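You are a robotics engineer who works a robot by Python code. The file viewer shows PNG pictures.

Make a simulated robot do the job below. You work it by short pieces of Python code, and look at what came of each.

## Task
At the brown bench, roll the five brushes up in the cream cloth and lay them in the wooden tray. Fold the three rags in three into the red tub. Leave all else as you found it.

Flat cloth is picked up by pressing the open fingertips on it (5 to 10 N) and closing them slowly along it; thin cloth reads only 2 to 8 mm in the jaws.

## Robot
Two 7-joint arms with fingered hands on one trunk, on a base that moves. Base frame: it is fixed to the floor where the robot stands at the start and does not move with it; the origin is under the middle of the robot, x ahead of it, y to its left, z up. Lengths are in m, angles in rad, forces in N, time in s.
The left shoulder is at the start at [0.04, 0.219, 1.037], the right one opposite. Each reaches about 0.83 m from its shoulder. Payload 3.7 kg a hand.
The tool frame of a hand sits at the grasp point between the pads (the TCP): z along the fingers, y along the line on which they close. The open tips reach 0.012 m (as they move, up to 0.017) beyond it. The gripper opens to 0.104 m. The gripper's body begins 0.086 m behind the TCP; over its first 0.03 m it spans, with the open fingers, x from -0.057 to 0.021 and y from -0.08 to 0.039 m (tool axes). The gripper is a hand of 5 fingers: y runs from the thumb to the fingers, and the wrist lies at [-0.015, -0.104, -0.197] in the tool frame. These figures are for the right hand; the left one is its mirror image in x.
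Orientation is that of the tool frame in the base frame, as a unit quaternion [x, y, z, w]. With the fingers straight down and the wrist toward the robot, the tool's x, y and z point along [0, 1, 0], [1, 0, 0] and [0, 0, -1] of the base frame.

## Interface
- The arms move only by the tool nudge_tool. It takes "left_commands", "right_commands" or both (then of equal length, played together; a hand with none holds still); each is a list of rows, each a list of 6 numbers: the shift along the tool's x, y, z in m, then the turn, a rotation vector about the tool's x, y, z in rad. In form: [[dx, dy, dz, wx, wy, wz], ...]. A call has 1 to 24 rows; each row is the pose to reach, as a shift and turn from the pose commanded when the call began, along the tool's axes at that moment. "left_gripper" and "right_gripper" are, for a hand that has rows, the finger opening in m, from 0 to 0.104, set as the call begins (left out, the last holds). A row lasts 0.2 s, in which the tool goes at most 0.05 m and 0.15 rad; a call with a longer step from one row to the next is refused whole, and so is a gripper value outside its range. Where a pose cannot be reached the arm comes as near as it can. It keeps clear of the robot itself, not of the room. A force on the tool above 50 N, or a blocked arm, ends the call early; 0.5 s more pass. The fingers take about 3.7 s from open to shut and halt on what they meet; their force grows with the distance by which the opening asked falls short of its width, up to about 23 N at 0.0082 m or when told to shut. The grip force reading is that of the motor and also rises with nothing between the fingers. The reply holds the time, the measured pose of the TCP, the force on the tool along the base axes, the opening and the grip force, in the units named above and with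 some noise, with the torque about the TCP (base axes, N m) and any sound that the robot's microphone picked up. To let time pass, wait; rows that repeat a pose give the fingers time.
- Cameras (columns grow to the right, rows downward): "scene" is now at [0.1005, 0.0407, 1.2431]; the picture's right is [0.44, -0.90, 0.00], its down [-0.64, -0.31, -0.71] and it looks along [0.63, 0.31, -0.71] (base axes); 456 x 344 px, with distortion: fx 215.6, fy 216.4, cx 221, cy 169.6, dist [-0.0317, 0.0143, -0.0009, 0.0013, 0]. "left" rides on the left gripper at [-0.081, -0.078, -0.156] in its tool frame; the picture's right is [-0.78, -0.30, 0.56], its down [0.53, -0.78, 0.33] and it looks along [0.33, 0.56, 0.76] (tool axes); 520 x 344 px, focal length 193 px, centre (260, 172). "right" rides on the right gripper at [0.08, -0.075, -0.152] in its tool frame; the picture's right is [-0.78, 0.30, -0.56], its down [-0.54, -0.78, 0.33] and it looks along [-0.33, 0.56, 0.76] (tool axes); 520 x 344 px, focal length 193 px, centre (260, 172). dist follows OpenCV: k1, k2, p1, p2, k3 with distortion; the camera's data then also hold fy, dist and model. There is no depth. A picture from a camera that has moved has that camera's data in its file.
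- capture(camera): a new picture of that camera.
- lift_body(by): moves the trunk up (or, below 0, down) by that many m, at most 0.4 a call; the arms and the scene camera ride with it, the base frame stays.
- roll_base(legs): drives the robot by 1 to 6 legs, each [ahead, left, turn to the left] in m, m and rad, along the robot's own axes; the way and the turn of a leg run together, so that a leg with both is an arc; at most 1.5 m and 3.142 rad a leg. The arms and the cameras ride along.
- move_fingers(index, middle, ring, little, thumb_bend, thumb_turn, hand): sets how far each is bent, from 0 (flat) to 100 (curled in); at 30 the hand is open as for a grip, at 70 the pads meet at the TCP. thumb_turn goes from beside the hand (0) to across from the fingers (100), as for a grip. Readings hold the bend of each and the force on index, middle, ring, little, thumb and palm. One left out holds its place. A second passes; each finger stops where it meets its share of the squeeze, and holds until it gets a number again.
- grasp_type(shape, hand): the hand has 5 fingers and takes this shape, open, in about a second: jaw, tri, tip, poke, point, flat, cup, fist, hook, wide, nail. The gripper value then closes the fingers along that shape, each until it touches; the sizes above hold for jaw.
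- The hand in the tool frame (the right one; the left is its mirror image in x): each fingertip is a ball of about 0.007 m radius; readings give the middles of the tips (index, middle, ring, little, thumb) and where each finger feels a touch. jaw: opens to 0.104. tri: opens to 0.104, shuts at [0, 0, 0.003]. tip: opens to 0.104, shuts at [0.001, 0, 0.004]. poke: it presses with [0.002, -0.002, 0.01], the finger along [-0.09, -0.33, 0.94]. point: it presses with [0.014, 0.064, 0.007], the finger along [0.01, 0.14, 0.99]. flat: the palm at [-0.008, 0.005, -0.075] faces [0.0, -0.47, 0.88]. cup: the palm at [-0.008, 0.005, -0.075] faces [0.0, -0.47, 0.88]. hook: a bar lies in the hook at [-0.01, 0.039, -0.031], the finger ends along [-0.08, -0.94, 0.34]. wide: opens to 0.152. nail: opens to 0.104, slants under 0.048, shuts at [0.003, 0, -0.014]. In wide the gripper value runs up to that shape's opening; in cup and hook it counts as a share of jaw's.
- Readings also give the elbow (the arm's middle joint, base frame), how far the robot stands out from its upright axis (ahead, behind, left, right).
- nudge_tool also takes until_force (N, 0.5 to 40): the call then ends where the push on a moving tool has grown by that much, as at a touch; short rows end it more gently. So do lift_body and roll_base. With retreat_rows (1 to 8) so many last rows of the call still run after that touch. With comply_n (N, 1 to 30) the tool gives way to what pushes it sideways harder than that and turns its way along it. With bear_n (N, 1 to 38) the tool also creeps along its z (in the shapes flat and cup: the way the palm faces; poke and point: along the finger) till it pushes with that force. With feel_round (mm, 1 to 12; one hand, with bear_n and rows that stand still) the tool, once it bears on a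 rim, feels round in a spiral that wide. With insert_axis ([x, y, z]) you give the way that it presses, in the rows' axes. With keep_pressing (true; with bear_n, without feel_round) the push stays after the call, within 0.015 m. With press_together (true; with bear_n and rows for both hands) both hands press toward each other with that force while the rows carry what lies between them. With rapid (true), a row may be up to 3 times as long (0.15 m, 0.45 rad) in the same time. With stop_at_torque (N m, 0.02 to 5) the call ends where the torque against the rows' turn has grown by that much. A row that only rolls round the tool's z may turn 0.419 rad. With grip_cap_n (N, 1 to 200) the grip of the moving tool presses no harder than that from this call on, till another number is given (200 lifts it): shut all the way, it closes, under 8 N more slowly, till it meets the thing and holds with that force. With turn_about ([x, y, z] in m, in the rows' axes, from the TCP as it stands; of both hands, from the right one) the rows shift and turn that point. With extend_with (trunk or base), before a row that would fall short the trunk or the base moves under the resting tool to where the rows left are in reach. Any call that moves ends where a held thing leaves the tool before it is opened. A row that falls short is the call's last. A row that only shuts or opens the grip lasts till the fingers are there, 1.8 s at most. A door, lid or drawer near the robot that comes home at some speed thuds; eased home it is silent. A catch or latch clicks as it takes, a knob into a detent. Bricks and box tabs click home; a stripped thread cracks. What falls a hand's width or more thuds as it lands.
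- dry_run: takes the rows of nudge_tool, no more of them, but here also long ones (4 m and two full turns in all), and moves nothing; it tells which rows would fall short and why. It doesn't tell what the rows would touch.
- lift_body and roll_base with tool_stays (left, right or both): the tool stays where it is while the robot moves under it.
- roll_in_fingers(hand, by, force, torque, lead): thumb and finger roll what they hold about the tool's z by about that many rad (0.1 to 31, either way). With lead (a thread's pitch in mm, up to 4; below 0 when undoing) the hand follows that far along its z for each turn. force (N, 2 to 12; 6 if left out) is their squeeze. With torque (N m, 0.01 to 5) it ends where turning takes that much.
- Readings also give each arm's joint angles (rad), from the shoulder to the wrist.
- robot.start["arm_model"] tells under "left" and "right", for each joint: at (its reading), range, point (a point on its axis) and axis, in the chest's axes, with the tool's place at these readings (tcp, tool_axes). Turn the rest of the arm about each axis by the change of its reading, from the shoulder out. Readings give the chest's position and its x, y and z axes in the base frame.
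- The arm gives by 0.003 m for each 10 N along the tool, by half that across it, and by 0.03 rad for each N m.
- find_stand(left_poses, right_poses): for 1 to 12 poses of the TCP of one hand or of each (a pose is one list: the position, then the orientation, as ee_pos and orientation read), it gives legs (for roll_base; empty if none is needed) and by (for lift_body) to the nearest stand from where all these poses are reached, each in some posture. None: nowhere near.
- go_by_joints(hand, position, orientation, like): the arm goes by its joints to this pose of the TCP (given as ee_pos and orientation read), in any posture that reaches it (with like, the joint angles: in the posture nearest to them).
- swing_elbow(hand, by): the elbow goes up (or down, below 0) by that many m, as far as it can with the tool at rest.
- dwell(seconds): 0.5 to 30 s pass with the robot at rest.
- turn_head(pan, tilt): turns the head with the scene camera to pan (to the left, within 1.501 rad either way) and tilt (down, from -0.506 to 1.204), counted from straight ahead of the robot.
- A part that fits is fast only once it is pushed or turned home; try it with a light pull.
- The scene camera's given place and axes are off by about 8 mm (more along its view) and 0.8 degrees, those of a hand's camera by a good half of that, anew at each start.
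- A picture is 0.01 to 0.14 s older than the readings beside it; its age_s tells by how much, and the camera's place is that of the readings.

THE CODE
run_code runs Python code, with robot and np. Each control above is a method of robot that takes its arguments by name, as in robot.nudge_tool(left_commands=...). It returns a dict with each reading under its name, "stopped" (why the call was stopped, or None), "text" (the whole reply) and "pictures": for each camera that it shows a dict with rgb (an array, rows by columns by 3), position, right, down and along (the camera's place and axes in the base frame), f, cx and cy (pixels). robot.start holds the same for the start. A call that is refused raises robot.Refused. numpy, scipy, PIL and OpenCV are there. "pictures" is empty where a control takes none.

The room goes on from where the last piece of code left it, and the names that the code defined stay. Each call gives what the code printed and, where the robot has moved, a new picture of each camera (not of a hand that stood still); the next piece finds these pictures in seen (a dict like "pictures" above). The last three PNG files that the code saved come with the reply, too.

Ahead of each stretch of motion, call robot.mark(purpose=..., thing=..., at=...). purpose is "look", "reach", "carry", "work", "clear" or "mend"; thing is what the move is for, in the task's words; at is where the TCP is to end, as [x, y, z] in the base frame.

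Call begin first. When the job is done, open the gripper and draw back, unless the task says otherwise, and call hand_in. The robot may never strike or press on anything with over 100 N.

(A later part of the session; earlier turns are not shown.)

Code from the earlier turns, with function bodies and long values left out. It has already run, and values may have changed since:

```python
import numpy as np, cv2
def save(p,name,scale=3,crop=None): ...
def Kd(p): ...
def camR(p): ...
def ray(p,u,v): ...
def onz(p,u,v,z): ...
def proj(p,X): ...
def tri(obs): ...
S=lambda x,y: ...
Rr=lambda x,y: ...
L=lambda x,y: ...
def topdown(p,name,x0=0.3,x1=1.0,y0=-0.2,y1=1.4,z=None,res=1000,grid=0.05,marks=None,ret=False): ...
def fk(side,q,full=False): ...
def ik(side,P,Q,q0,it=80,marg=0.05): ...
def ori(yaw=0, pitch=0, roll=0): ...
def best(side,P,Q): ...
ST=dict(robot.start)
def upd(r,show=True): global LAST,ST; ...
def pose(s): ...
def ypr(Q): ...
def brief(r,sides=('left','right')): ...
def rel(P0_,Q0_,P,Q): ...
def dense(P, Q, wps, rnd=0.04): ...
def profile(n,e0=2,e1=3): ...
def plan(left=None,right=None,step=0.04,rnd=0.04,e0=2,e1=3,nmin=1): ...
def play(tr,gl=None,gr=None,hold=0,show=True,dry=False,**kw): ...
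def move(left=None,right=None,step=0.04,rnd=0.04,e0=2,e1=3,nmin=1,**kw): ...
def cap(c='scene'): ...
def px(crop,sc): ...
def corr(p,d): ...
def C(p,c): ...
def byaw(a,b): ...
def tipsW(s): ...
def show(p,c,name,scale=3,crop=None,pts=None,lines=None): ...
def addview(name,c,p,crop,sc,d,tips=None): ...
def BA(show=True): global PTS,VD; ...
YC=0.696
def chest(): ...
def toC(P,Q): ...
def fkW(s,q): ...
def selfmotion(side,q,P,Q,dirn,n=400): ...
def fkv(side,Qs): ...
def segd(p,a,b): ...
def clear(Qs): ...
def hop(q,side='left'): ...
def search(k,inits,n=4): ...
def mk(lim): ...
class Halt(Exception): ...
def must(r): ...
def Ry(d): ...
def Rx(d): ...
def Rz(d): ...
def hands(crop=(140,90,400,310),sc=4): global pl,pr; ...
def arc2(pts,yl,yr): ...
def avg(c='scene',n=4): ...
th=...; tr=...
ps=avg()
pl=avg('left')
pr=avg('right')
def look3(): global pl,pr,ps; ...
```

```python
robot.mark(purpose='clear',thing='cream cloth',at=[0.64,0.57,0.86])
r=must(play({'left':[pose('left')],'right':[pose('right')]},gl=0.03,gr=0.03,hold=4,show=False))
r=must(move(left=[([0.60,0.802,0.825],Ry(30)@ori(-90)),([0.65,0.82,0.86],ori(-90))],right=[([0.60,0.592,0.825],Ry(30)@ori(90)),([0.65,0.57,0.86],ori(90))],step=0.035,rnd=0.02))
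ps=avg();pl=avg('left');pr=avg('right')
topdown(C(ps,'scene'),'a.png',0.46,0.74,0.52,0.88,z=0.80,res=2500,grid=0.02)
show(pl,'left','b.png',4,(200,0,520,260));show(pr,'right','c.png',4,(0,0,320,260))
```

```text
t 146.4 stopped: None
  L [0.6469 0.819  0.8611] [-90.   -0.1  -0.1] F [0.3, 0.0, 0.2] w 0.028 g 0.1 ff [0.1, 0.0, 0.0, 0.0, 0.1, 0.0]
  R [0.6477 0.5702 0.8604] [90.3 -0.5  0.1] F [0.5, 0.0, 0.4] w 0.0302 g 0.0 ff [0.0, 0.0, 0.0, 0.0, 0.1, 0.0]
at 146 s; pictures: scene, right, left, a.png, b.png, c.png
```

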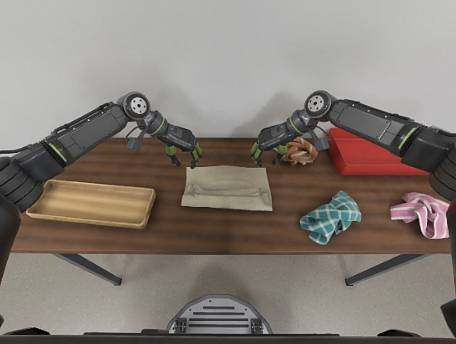

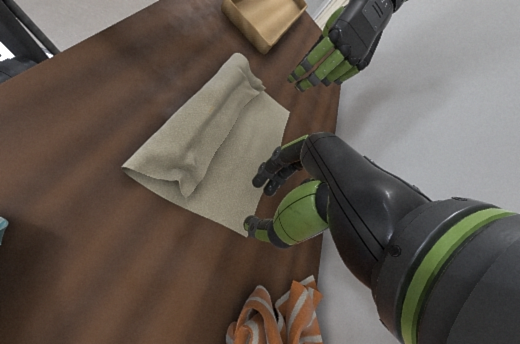

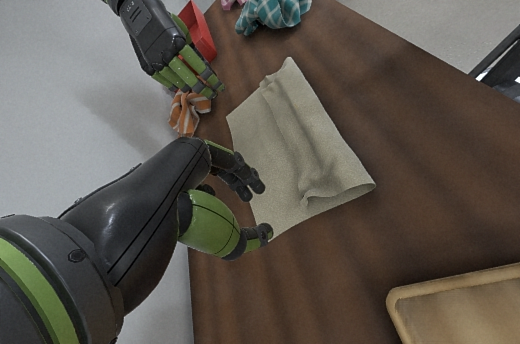

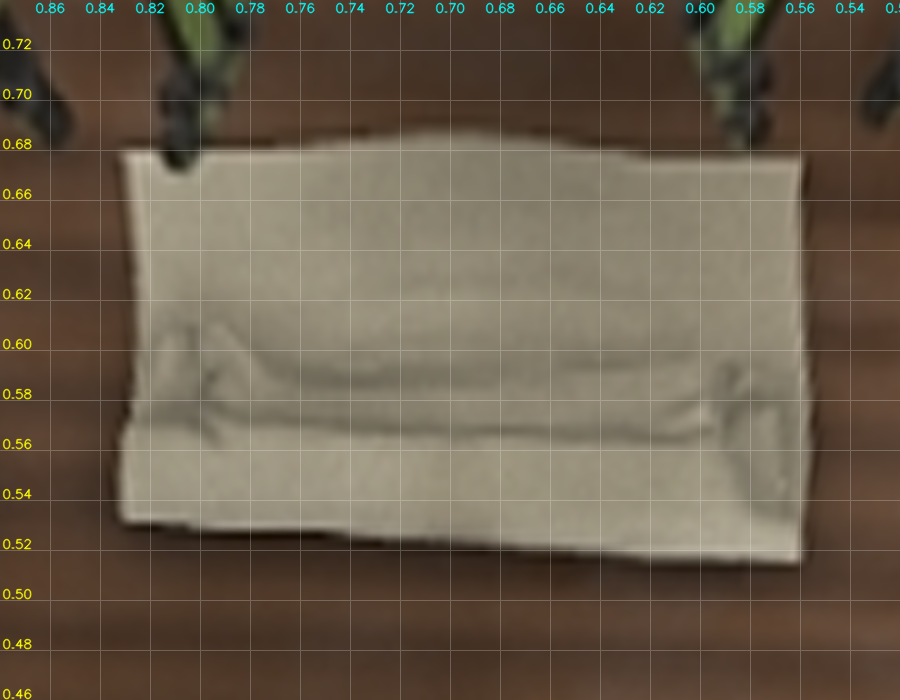

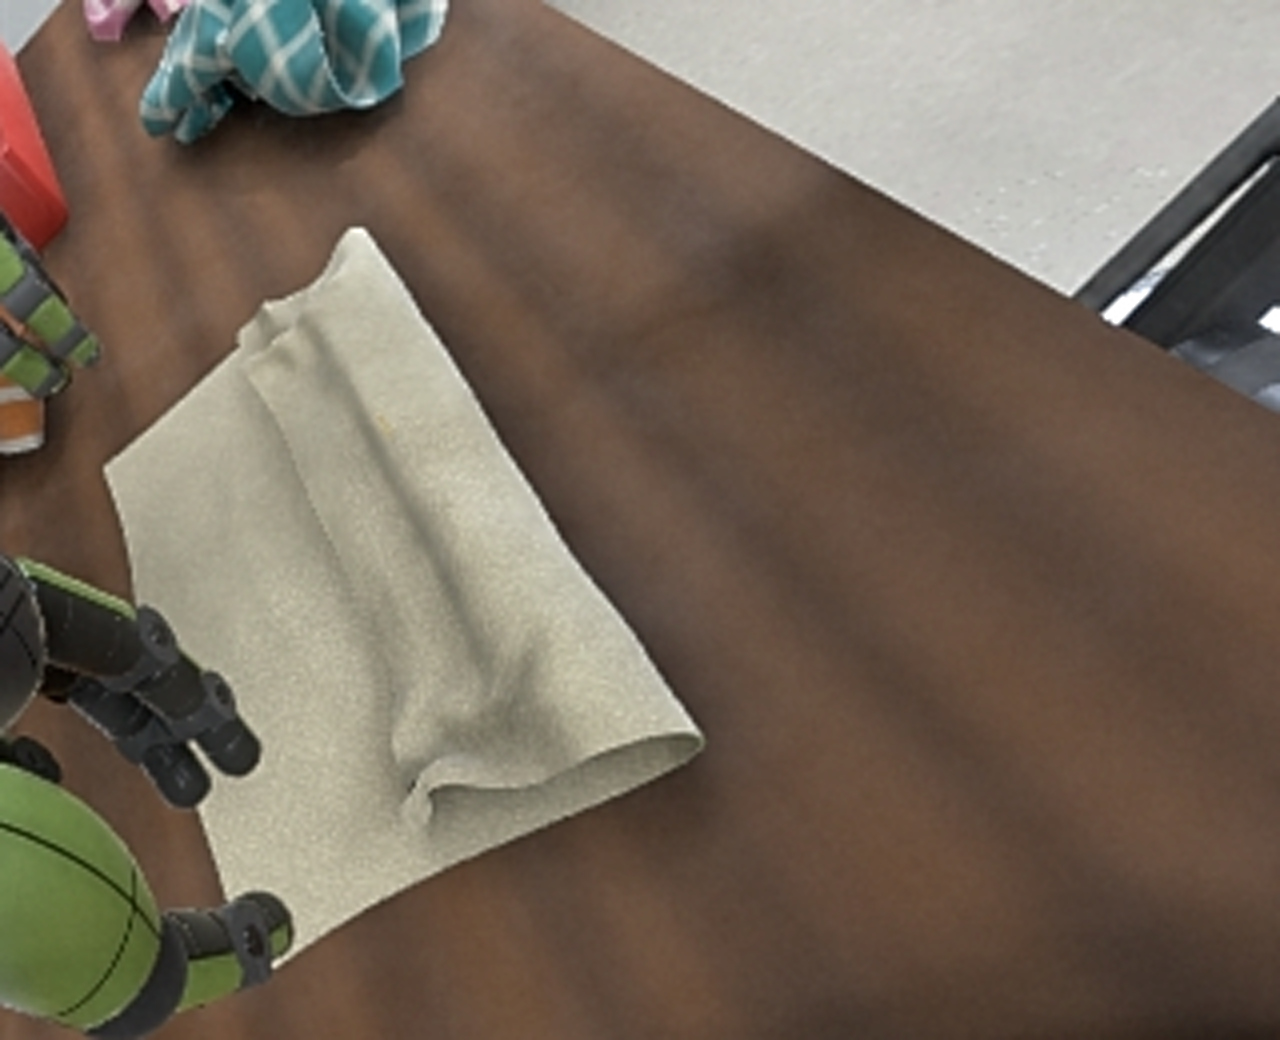

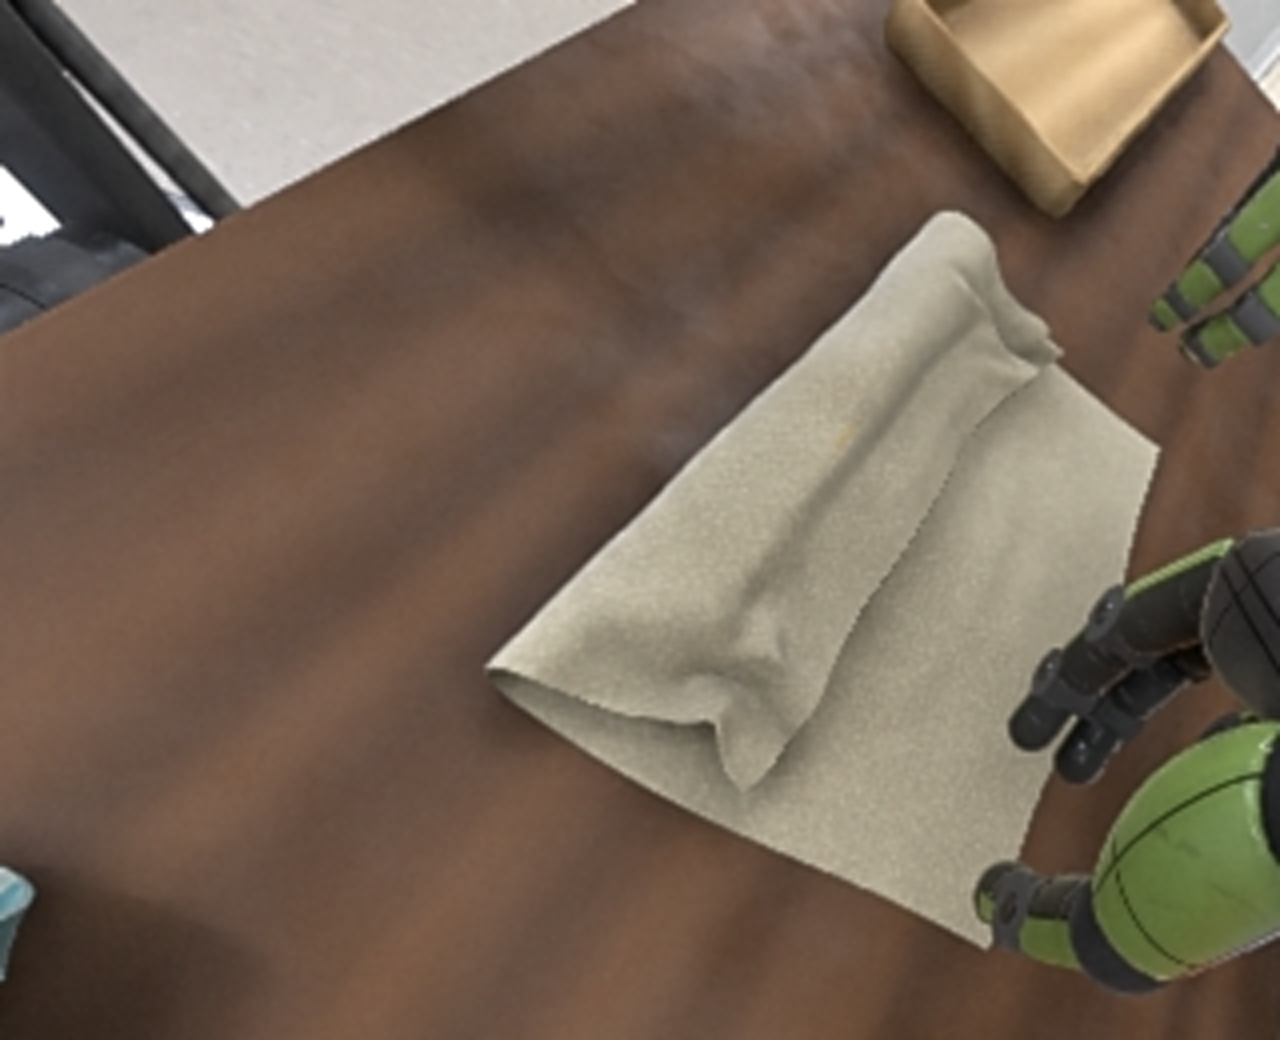

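```python
qL_=C(pl,'left');qR_=C(pr,'right')
print(onz(qL_,*px((200,0),4)(104,468),0.782),onz(qR_,*px((0,0),4)(1160,448),0.782),onz(qR_,*px((0,0),4)(988,948),0.782))
topdown(qL_,'a.png',0.48,0.74,0.52,0.88,z=0.782,res=2500,grid=0.02)
topdown(qR_,'b.png',0.48,0.74,0.52,0.88,z=0.782,res=2500,grid=0.02)
pts=[(0.678,0.795,0),(0.668,0.828,-3),(0.636,0.858,-10),(0.588,0.868,-20),(0.545,0.850,-33),(0.517,0.812,-45)]
r=play(plan(**arc2(pts,0.795,0.593),step=0.02),dry=True)
```

```text
[0.6898 0.5593 0.782 ] [0.6826 0.8342 0.782 ] [0.6854 0.5565 0.782 ]
19 rows; dry: every row is in reach
left fingertips at the last pose, as now bent (base frame): [[0.514, 0.773, 0.802], [0.526, 0.773, 0.815], [0.495, 0.802, 0.869], [0.499, 0.803, 0.881], [0.519, 0.818, 0.809]]
right fingertips at the last pose, as now bent (base frame): [[0.515, 0.616, 0.804], [0.527, 0.616, 0.816], [0.496, 0.586, 0.868], [0.499, 0.585, 0.881], [0.519, 0.571, 0.81]]
at 146 s; pictures: scene, a.png, b.png
```

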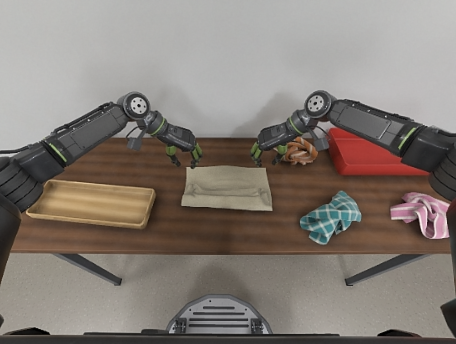

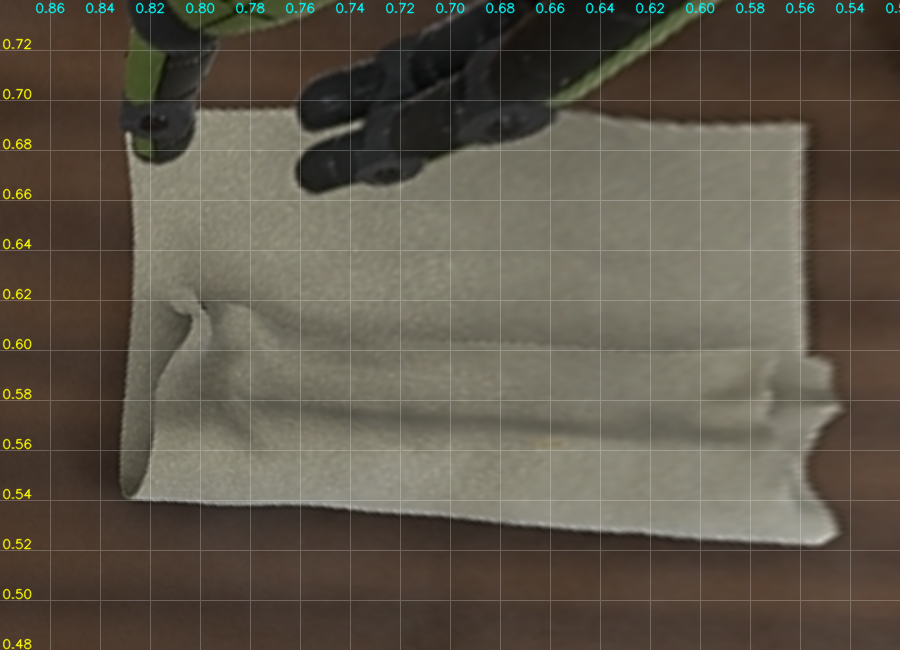

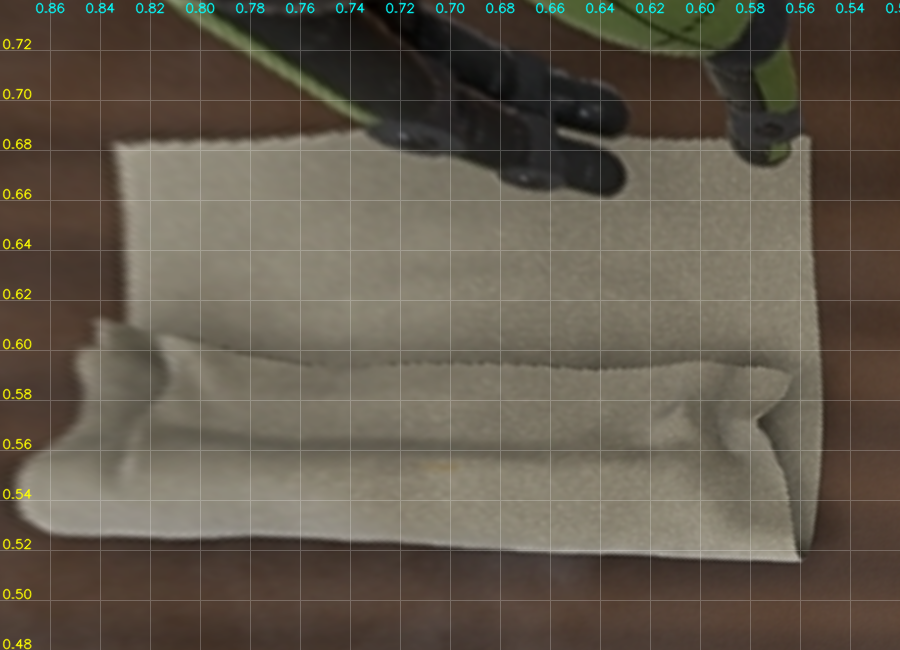

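```python
robot.mark(purpose='reach',thing='cream cloth',at=[0.672,0.583,0.792])
r=must(move(left=[([0.680,0.803,0.82],ori(-90)),([0.680,0.803,0.798],ori(-90))],right=[([0.672,0.583,0.82],ori(90)),([0.672,0.583,0.796],ori(90))],step=0.02,rnd=0.02,gl=0.026,gr=0.026,e1=3,show=False))
r=must(play({'left':[pose('left')],'right':[pose('right')]},hold=5,bear_n=6))
hands()
```

```text
t 149.9 stopped: None
  L [0.6802 0.8032 0.7933] [-90.   -0.1   0. ] F [-0.7, 1.0, 6.0] w 0.0256 g 0.0 ff [0.1, 0.0, 0.0, 0.0, 1.0, 0.0]
  R [0.6729 0.5842 0.791 ] [89.7  0.5 -0.1] F [0.3, -0.6, 6.5] w 0.026 g 0.1 ff [0.1, 0.0, 0.0, 0.0, 0.3, 0.0]
at 150 s; pictures: scene, right, left, a.png, b.png
```

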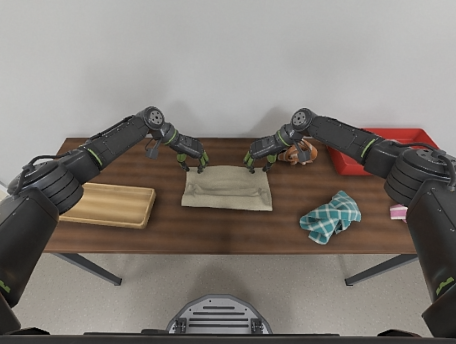

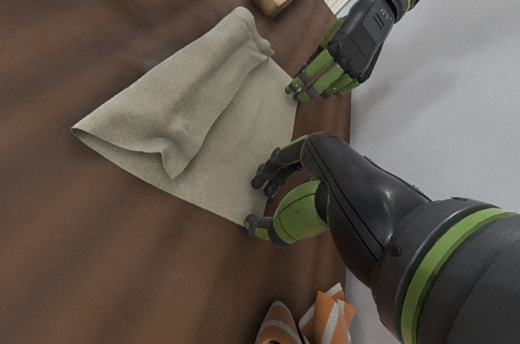

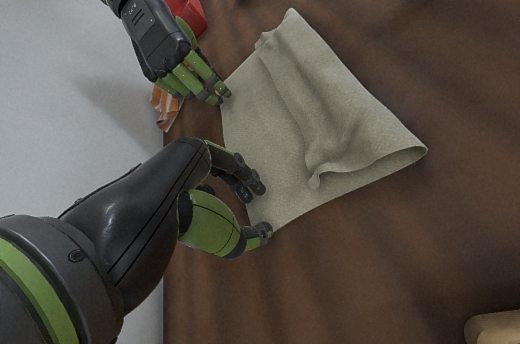

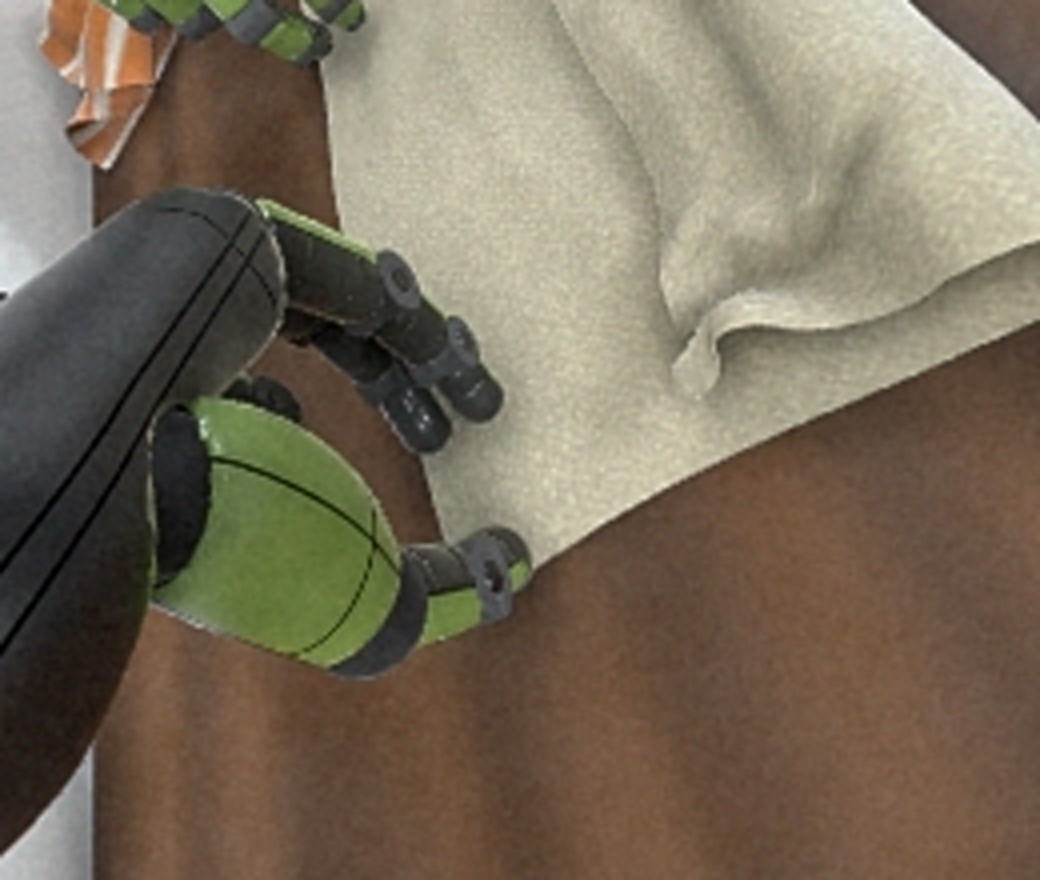

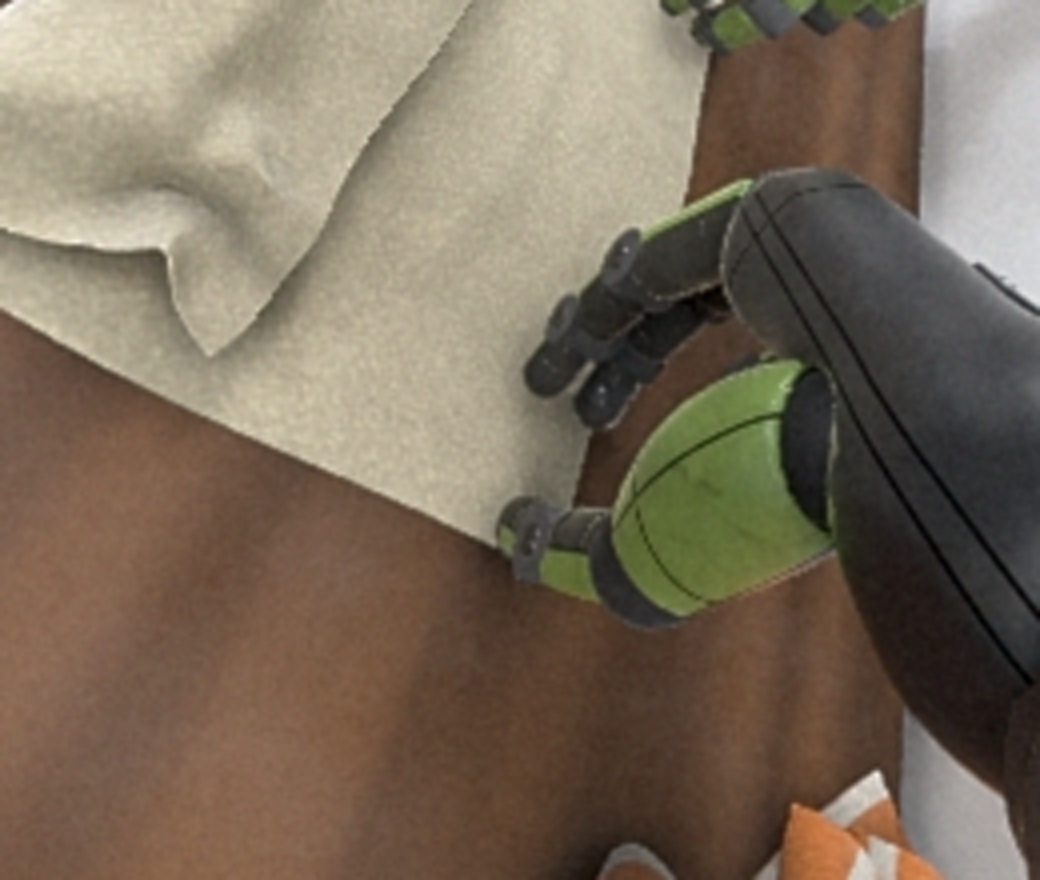

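```python
robot.mark(purpose='work',thing='cream cloth',at=[0.52,0.597,0.818])
PL,QL=pose('left');PR,QR=pose('right')
ds=[0.003,0.006,0.009,0.0115,0.013,0.013,0.013,0.013]
r=must(play({'left':[(PL+[0,-d,0],QL) for d in ds],'right':[(PR+[0,d,0],QR) for d in ds]},gl=0,gr=0,bear_n=6,grip_cap_n=15))
pts=[(0.664,0.826,-3),(0.634,0.855,-10),(0.590,0.864,-20),(0.556,0.850,-32)]
a=arc2(pts,0.790,0.597)
a['left']=[(np.array(p)+[0.009,0,0],q) for p,q in a['left']]
r=must(move(**a,step=0.018,rnd=0.02,e0=2,e1=1))
look3()
```

```text
t 152.0 stopped: None
  L [0.6805 0.7902 0.7942] [-90.   -0.2   0.1] F [0.0, 1.7, 6.1] w 0.0 g 14.9 ff [0.0, 0.1, 0.1, 0.0, 2.9, 0.0]
  R [0.6724 0.5977 0.7919] [89.7  0.5 -0.1] F [-0.1, -0.4, 4.7] w 0.0 g 15.0 ff [0.0, 0.0, 0.1, 0.0, 0.0, 0.0]
t 155.0 stopped: None
  L [0.5646 0.7905 0.8465] [-90.2  -0.2  31.7] F [0.5, -0.6, 0.2] w 0.0 g 15.0 ff [0.0, 0.0, 0.1, 0.0, 0.0, 0.0]
  R [0.5556 0.5956 0.8468] [ 90.3  -0.3 -31.9] F [0.9, -0.4, 0.4] w 0.0 g 14.7 ff [0.1, 0.0, 0.1, 0.0, 0.0, 0.0]
at 155 s; pictures: scene, right, left, a.png, b.png, c.png
```

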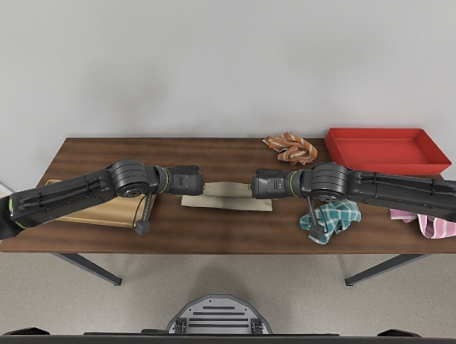

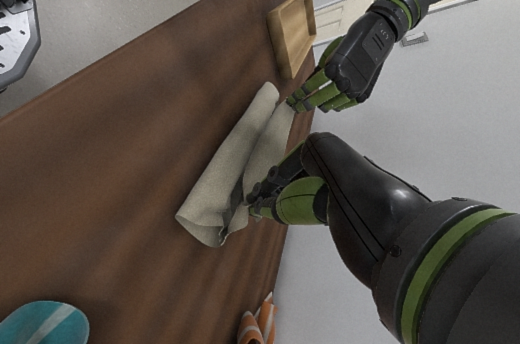

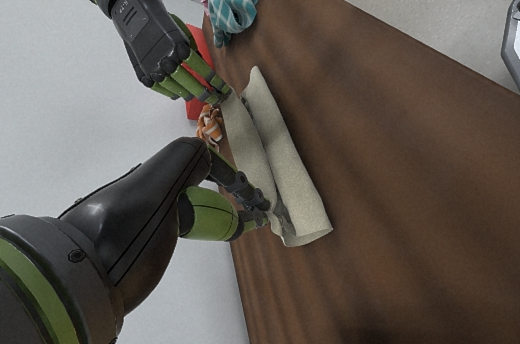

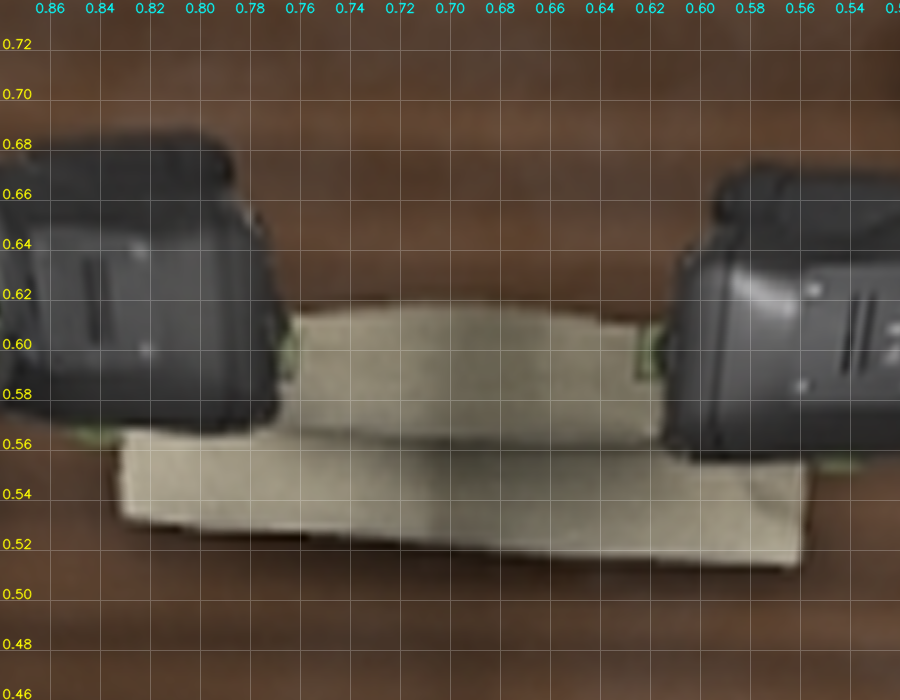

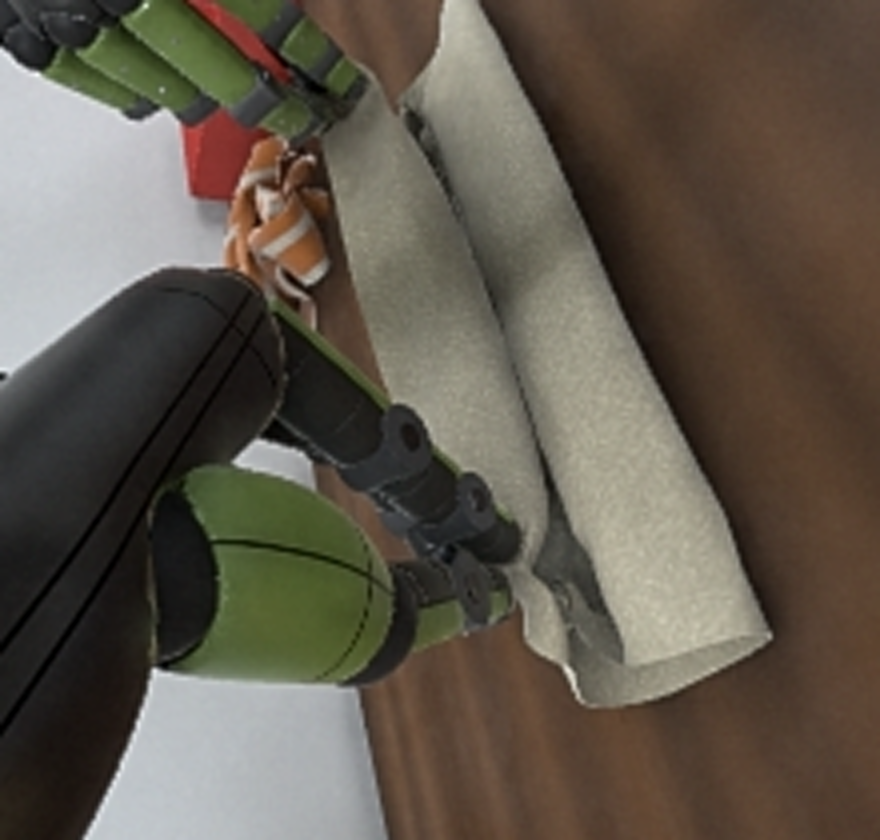

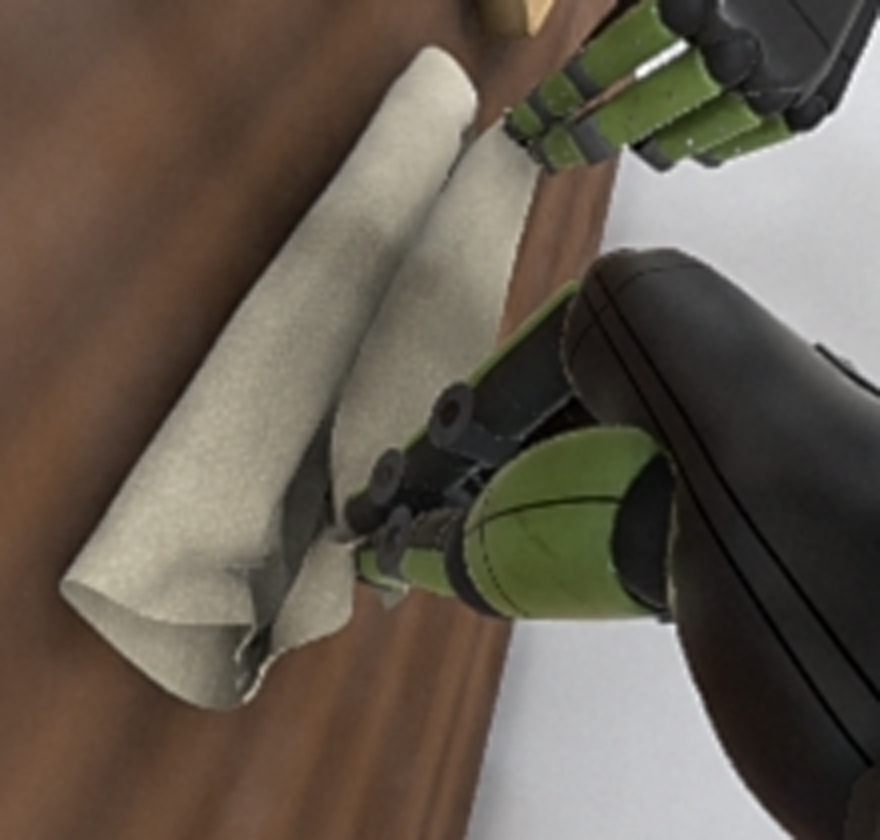

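```python
a=arc2([(0.528,0.834,-42),(0.508,0.812,-50)],0.790,0.597)
a['left']=[(np.array(p)+[0.012,0,0],q) for p,q in a['left']]
tr=plan(**a,step=0.016,rnd=0.02,e0=1,e1=2)
r=play(tr,dry=True)
if 'every row' in r['text']:
    r=must(play(tr));look3()
```

```text
8 rows; dry: every row is in reach
left fingertips at the last pose, as now bent (base frame): [[0.518, 0.788, 0.803], [0.528, 0.787, 0.815], [0.485, 0.794, 0.873], [0.489, 0.796, 0.886], [0.524, 0.798, 0.81]]
right fingertips at the last pose, as now bent (base frame): [[0.506, 0.598, 0.804], [0.518, 0.599, 0.817], [0.474, 0.593, 0.874], [0.477, 0.592, 0.886], [0.511, 0.591, 0.81]]
t 157.7 stopped: None
  L [0.5197 0.7901 0.8117] [-89.4   0.6  50.3] F [0.6, -1.3, 0.4] w 0.0 g 15.0 ff [0.0, 0.0, 0.0, 0.0, 0.0, 0.0]
  R [0.5079 0.597  0.8126] [ 89.4   0.5 -50.1] F [1.3, -1.0, 0.7] w 0.0 g 15.1 ff [0.0, 0.0, 0.1, 0.1, 0.0, 0.1]
at 158 s; pictures: scene, right, left, a.png, b.png, c.png
```

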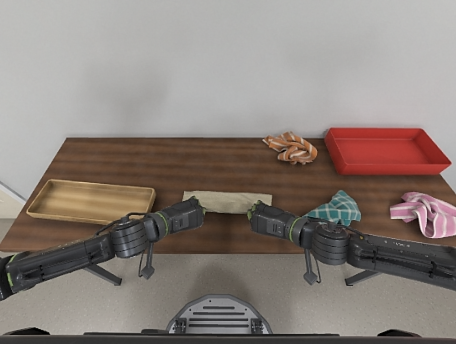

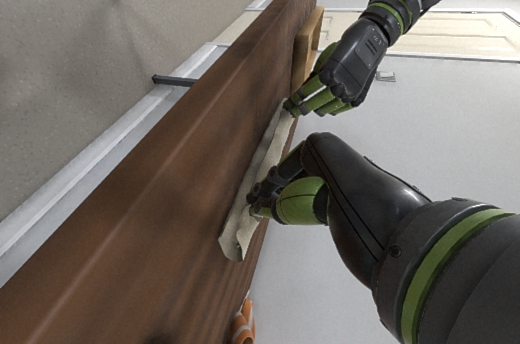

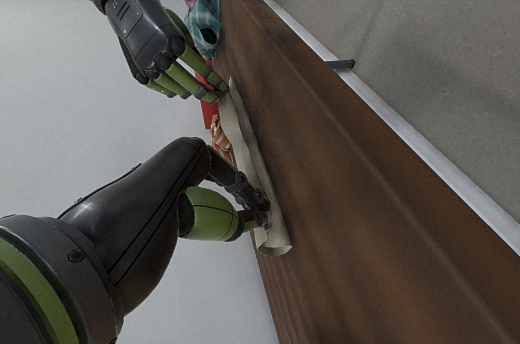

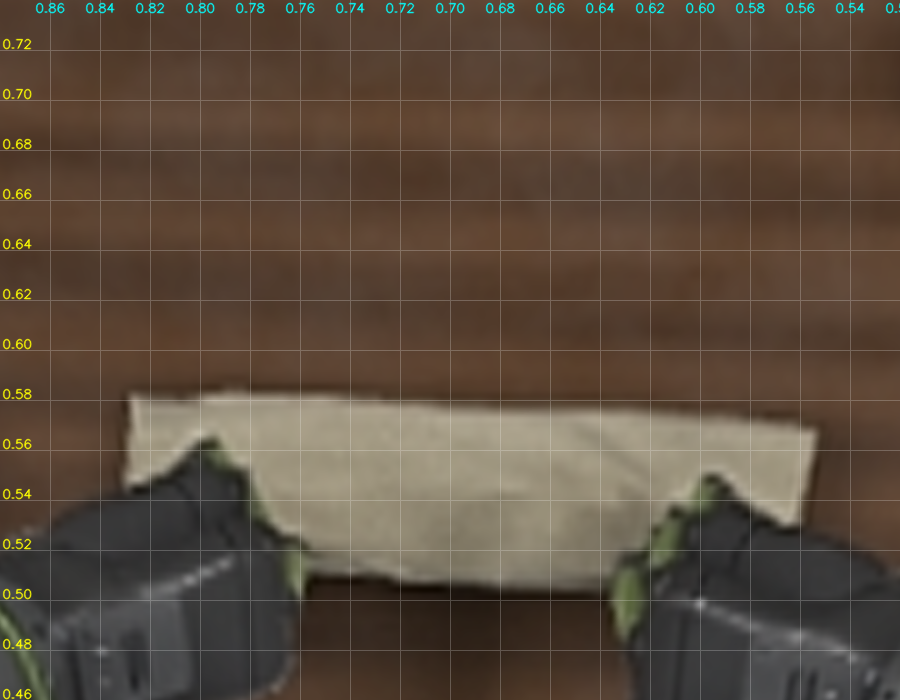

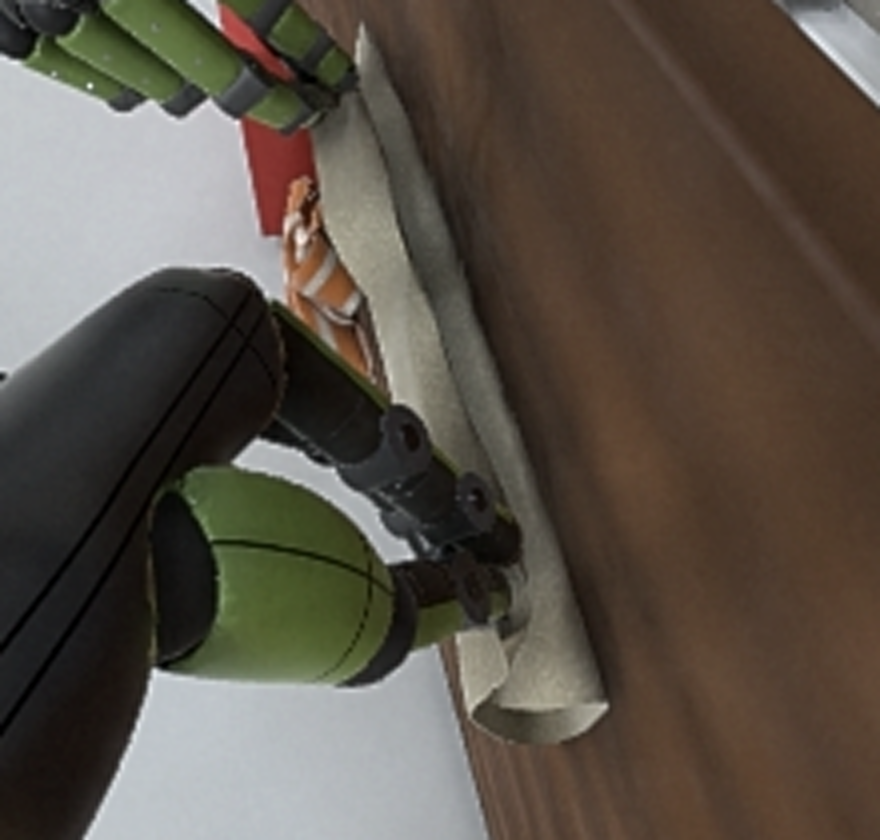

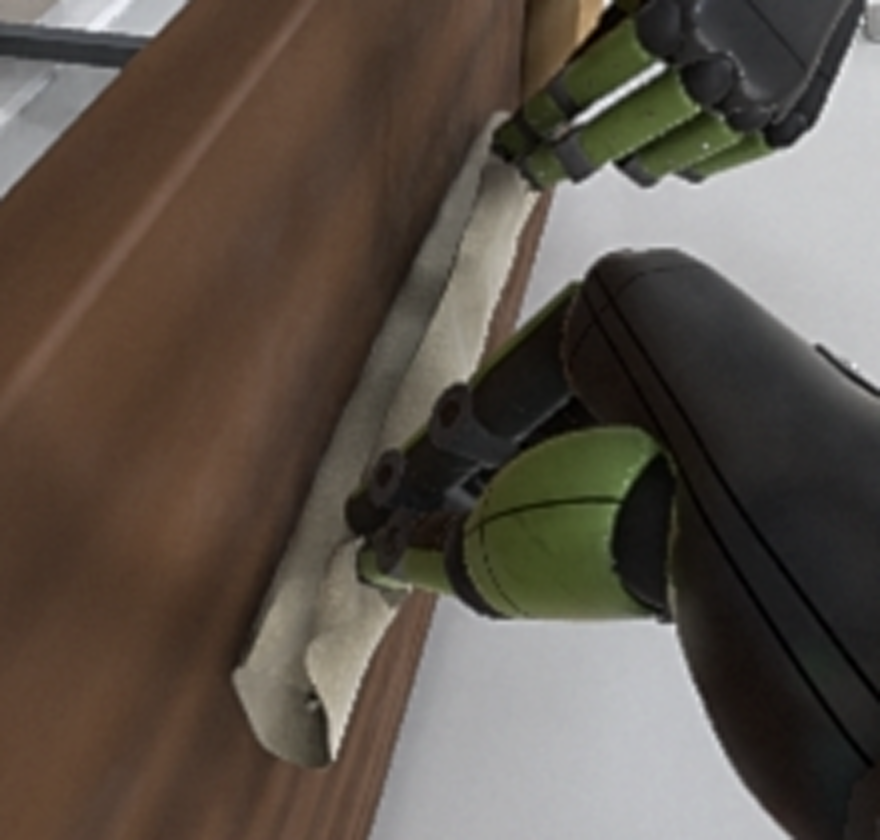

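```python
a=arc2([(0.501,0.806,-50)],0.790,0.597);a['left']=[(np.array(p)+[0.012,0,0],q) for p,q in a['left']]
r=must(move(**a,step=0.006,e0=0,e1=0,show=False))
robot.mark(purpose='clear',thing='cream cloth',at=[0.48,0.52,0.87])
r=must(play({'left':[pose('left')],'right':[pose('right')]},gl=0.03,gr=0.03,hold=4,show=False))
r=must(move(left=[([0.488,0.795,0.815],Ry(-42)@ori(-90)),([0.475,0.83,0.86],Ry(-10)@ori(-90))],right=[([0.476,0.592,0.815],Ry(-42)@ori(90)),([0.465,0.54,0.86],Ry(-10)@ori(90))],step=0.03,rnd=0.02))
ps=avg();pl=avg('left');pr=avg('right')
topdown(C(ps,'scene'),'a.png',0.44,0.64,0.52,0.88,z=0.80,res=2500,grid=0.02)
show(pl,'left','b.png',4,(100,30,360,280));show(pr,'right','c.png',4,(160,30,420,280))
```

```text
t 163.1 stopped: None
  L [0.4748 0.8299 0.8605] [-90.    0.1  10.2] F [0.4, -0.2, 0.0] w 0.0308 g 0.0 ff [0.1, 0.0, 0.0, 0.0, 0.0, 0.0]
  R [0.4654 0.5406 0.8599] [ 90.1   0.2 -10.2] F [0.8, 0.0, 0.2] w 0.0296 g 0.1 ff [0.0, 0.0, 0.1, 0.0, 0.0, 0.0]
at 163 s; pictures: scene, right, left, a.png, b.png, c.png
```

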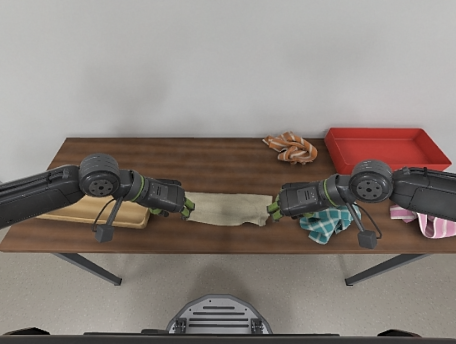

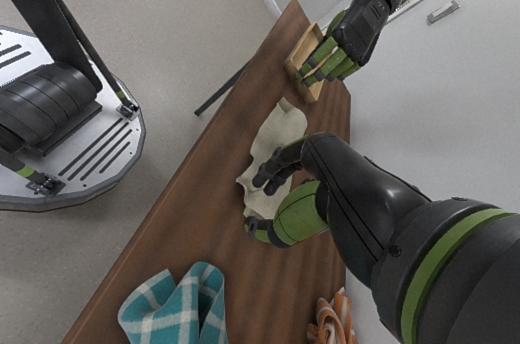

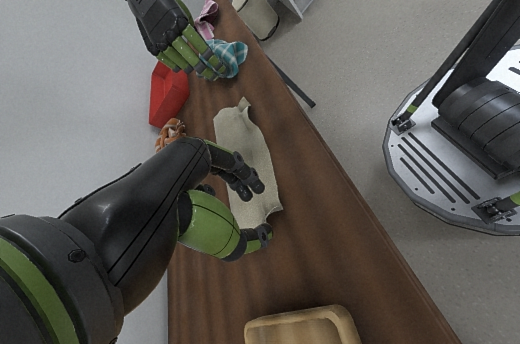

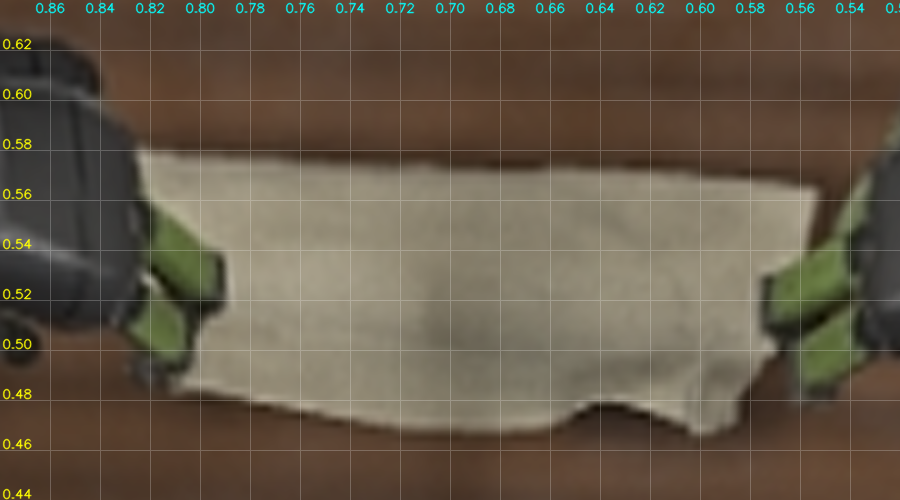

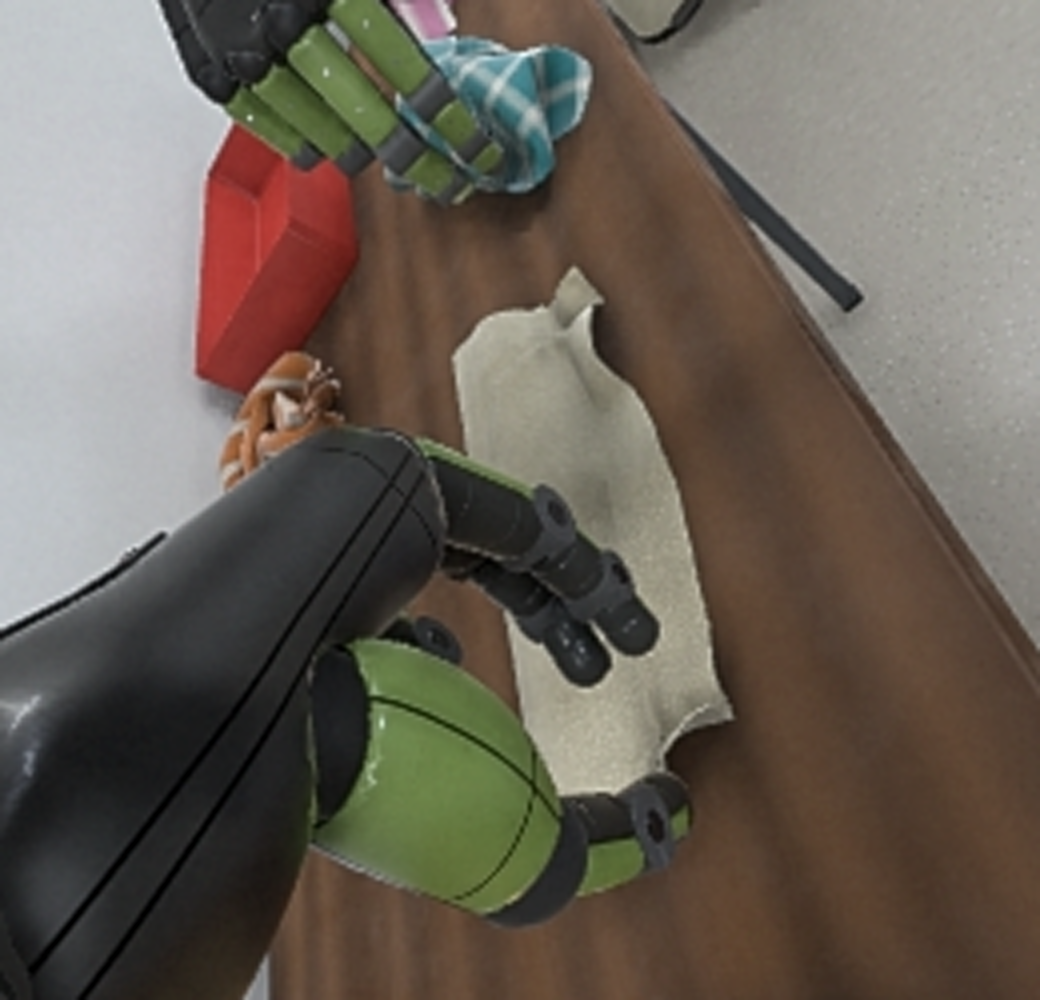

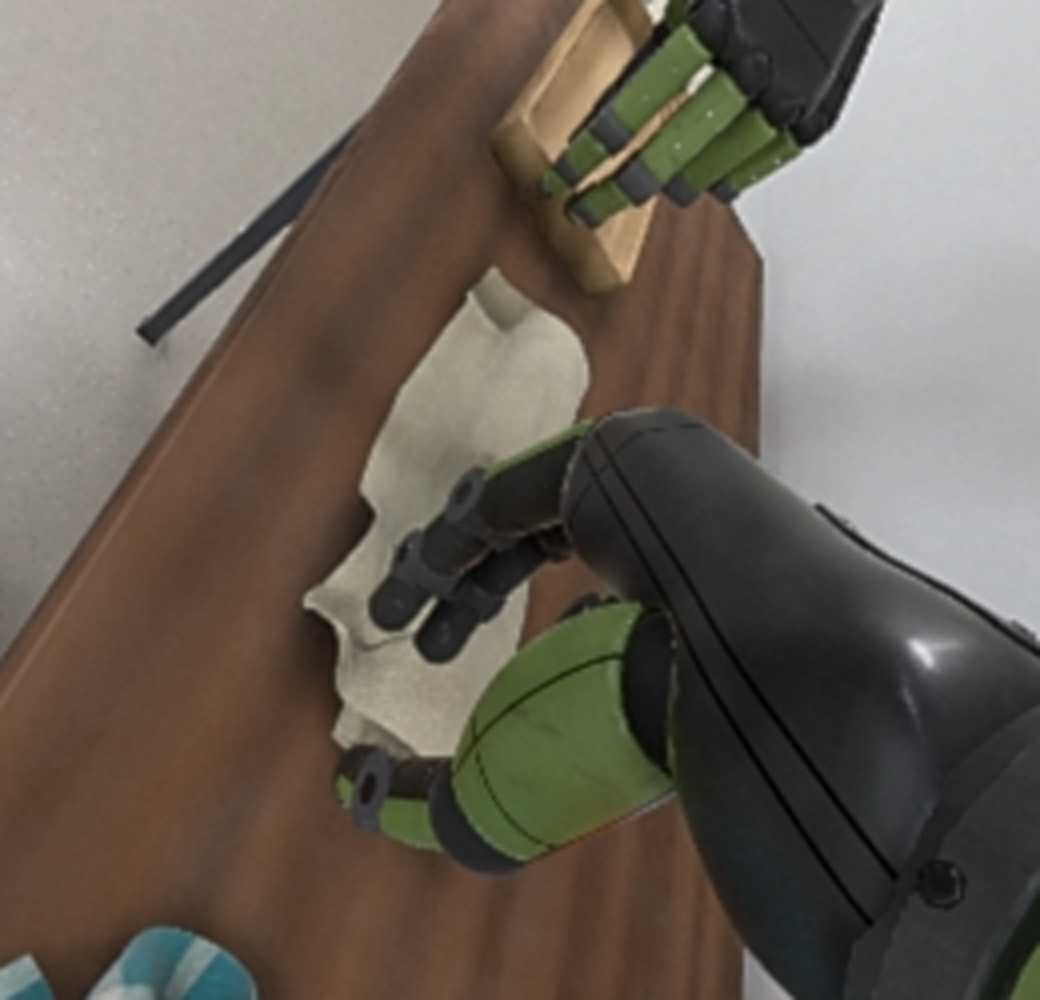

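```python
robot.mark(purpose='reach',thing='rolled brushes',at=[0.54,YC,0.795])
r=must(move(left=[([0.53,0.76,0.875],ori(-20)),([0.541,YC,0.86],ori(-3)),([0.541,YC,0.825],ori(-3))],right=[([0.50,0.40,0.92],ori(45))],step=0.04,rnd=0.03,gl=0.088))
print(ST['left_fingertips'])
ps=avg();pl=avg('left');pr=avg('right')
show(pl,'left','b.png',4,(120,60,480,344),pts=[[x,0.696,0.785] for x in np.arange(0.48,0.61,0.02)])
topdown(C(pl,'left'),'a.png',0.44,0.64,0.52,0.88,z=0.795,res=3000,grid=0.02)
show(pr,'right','c.png',3,pts=[[x,0.56,0.782] for x in np.arange(0.48,0.61,0.02)])
```

```text
t 167.1 stopped: None
  L [0.5412 0.696  0.8249] [-2.8  0.1  0.1] F [0.2, 0.3, 0.2] w 0.0888 g 0.0 ff [0.0, 0.0, 0.0, 0.0, 0.1, 0.1]
  R [0.4997 0.3999 0.9208] [44.8 -0.4  0.2] F [0.5, 0.2, 0.1] w 0.0296 g 0.0 ff [0.0, 0.1, 0.0, 0.0, 0.1, 0.0]
[[-0.0092, 0.0516, 0.0039], [0.0084, 0.0507, 0.0038], [0.0255, -0.0074, -0.056], [0.0364, -0.0085, -0.0624], [0.0007, -0.0523, 0.0027]]
at 167 s; pictures: scene, right, left, b.png, a.png, c.png
```

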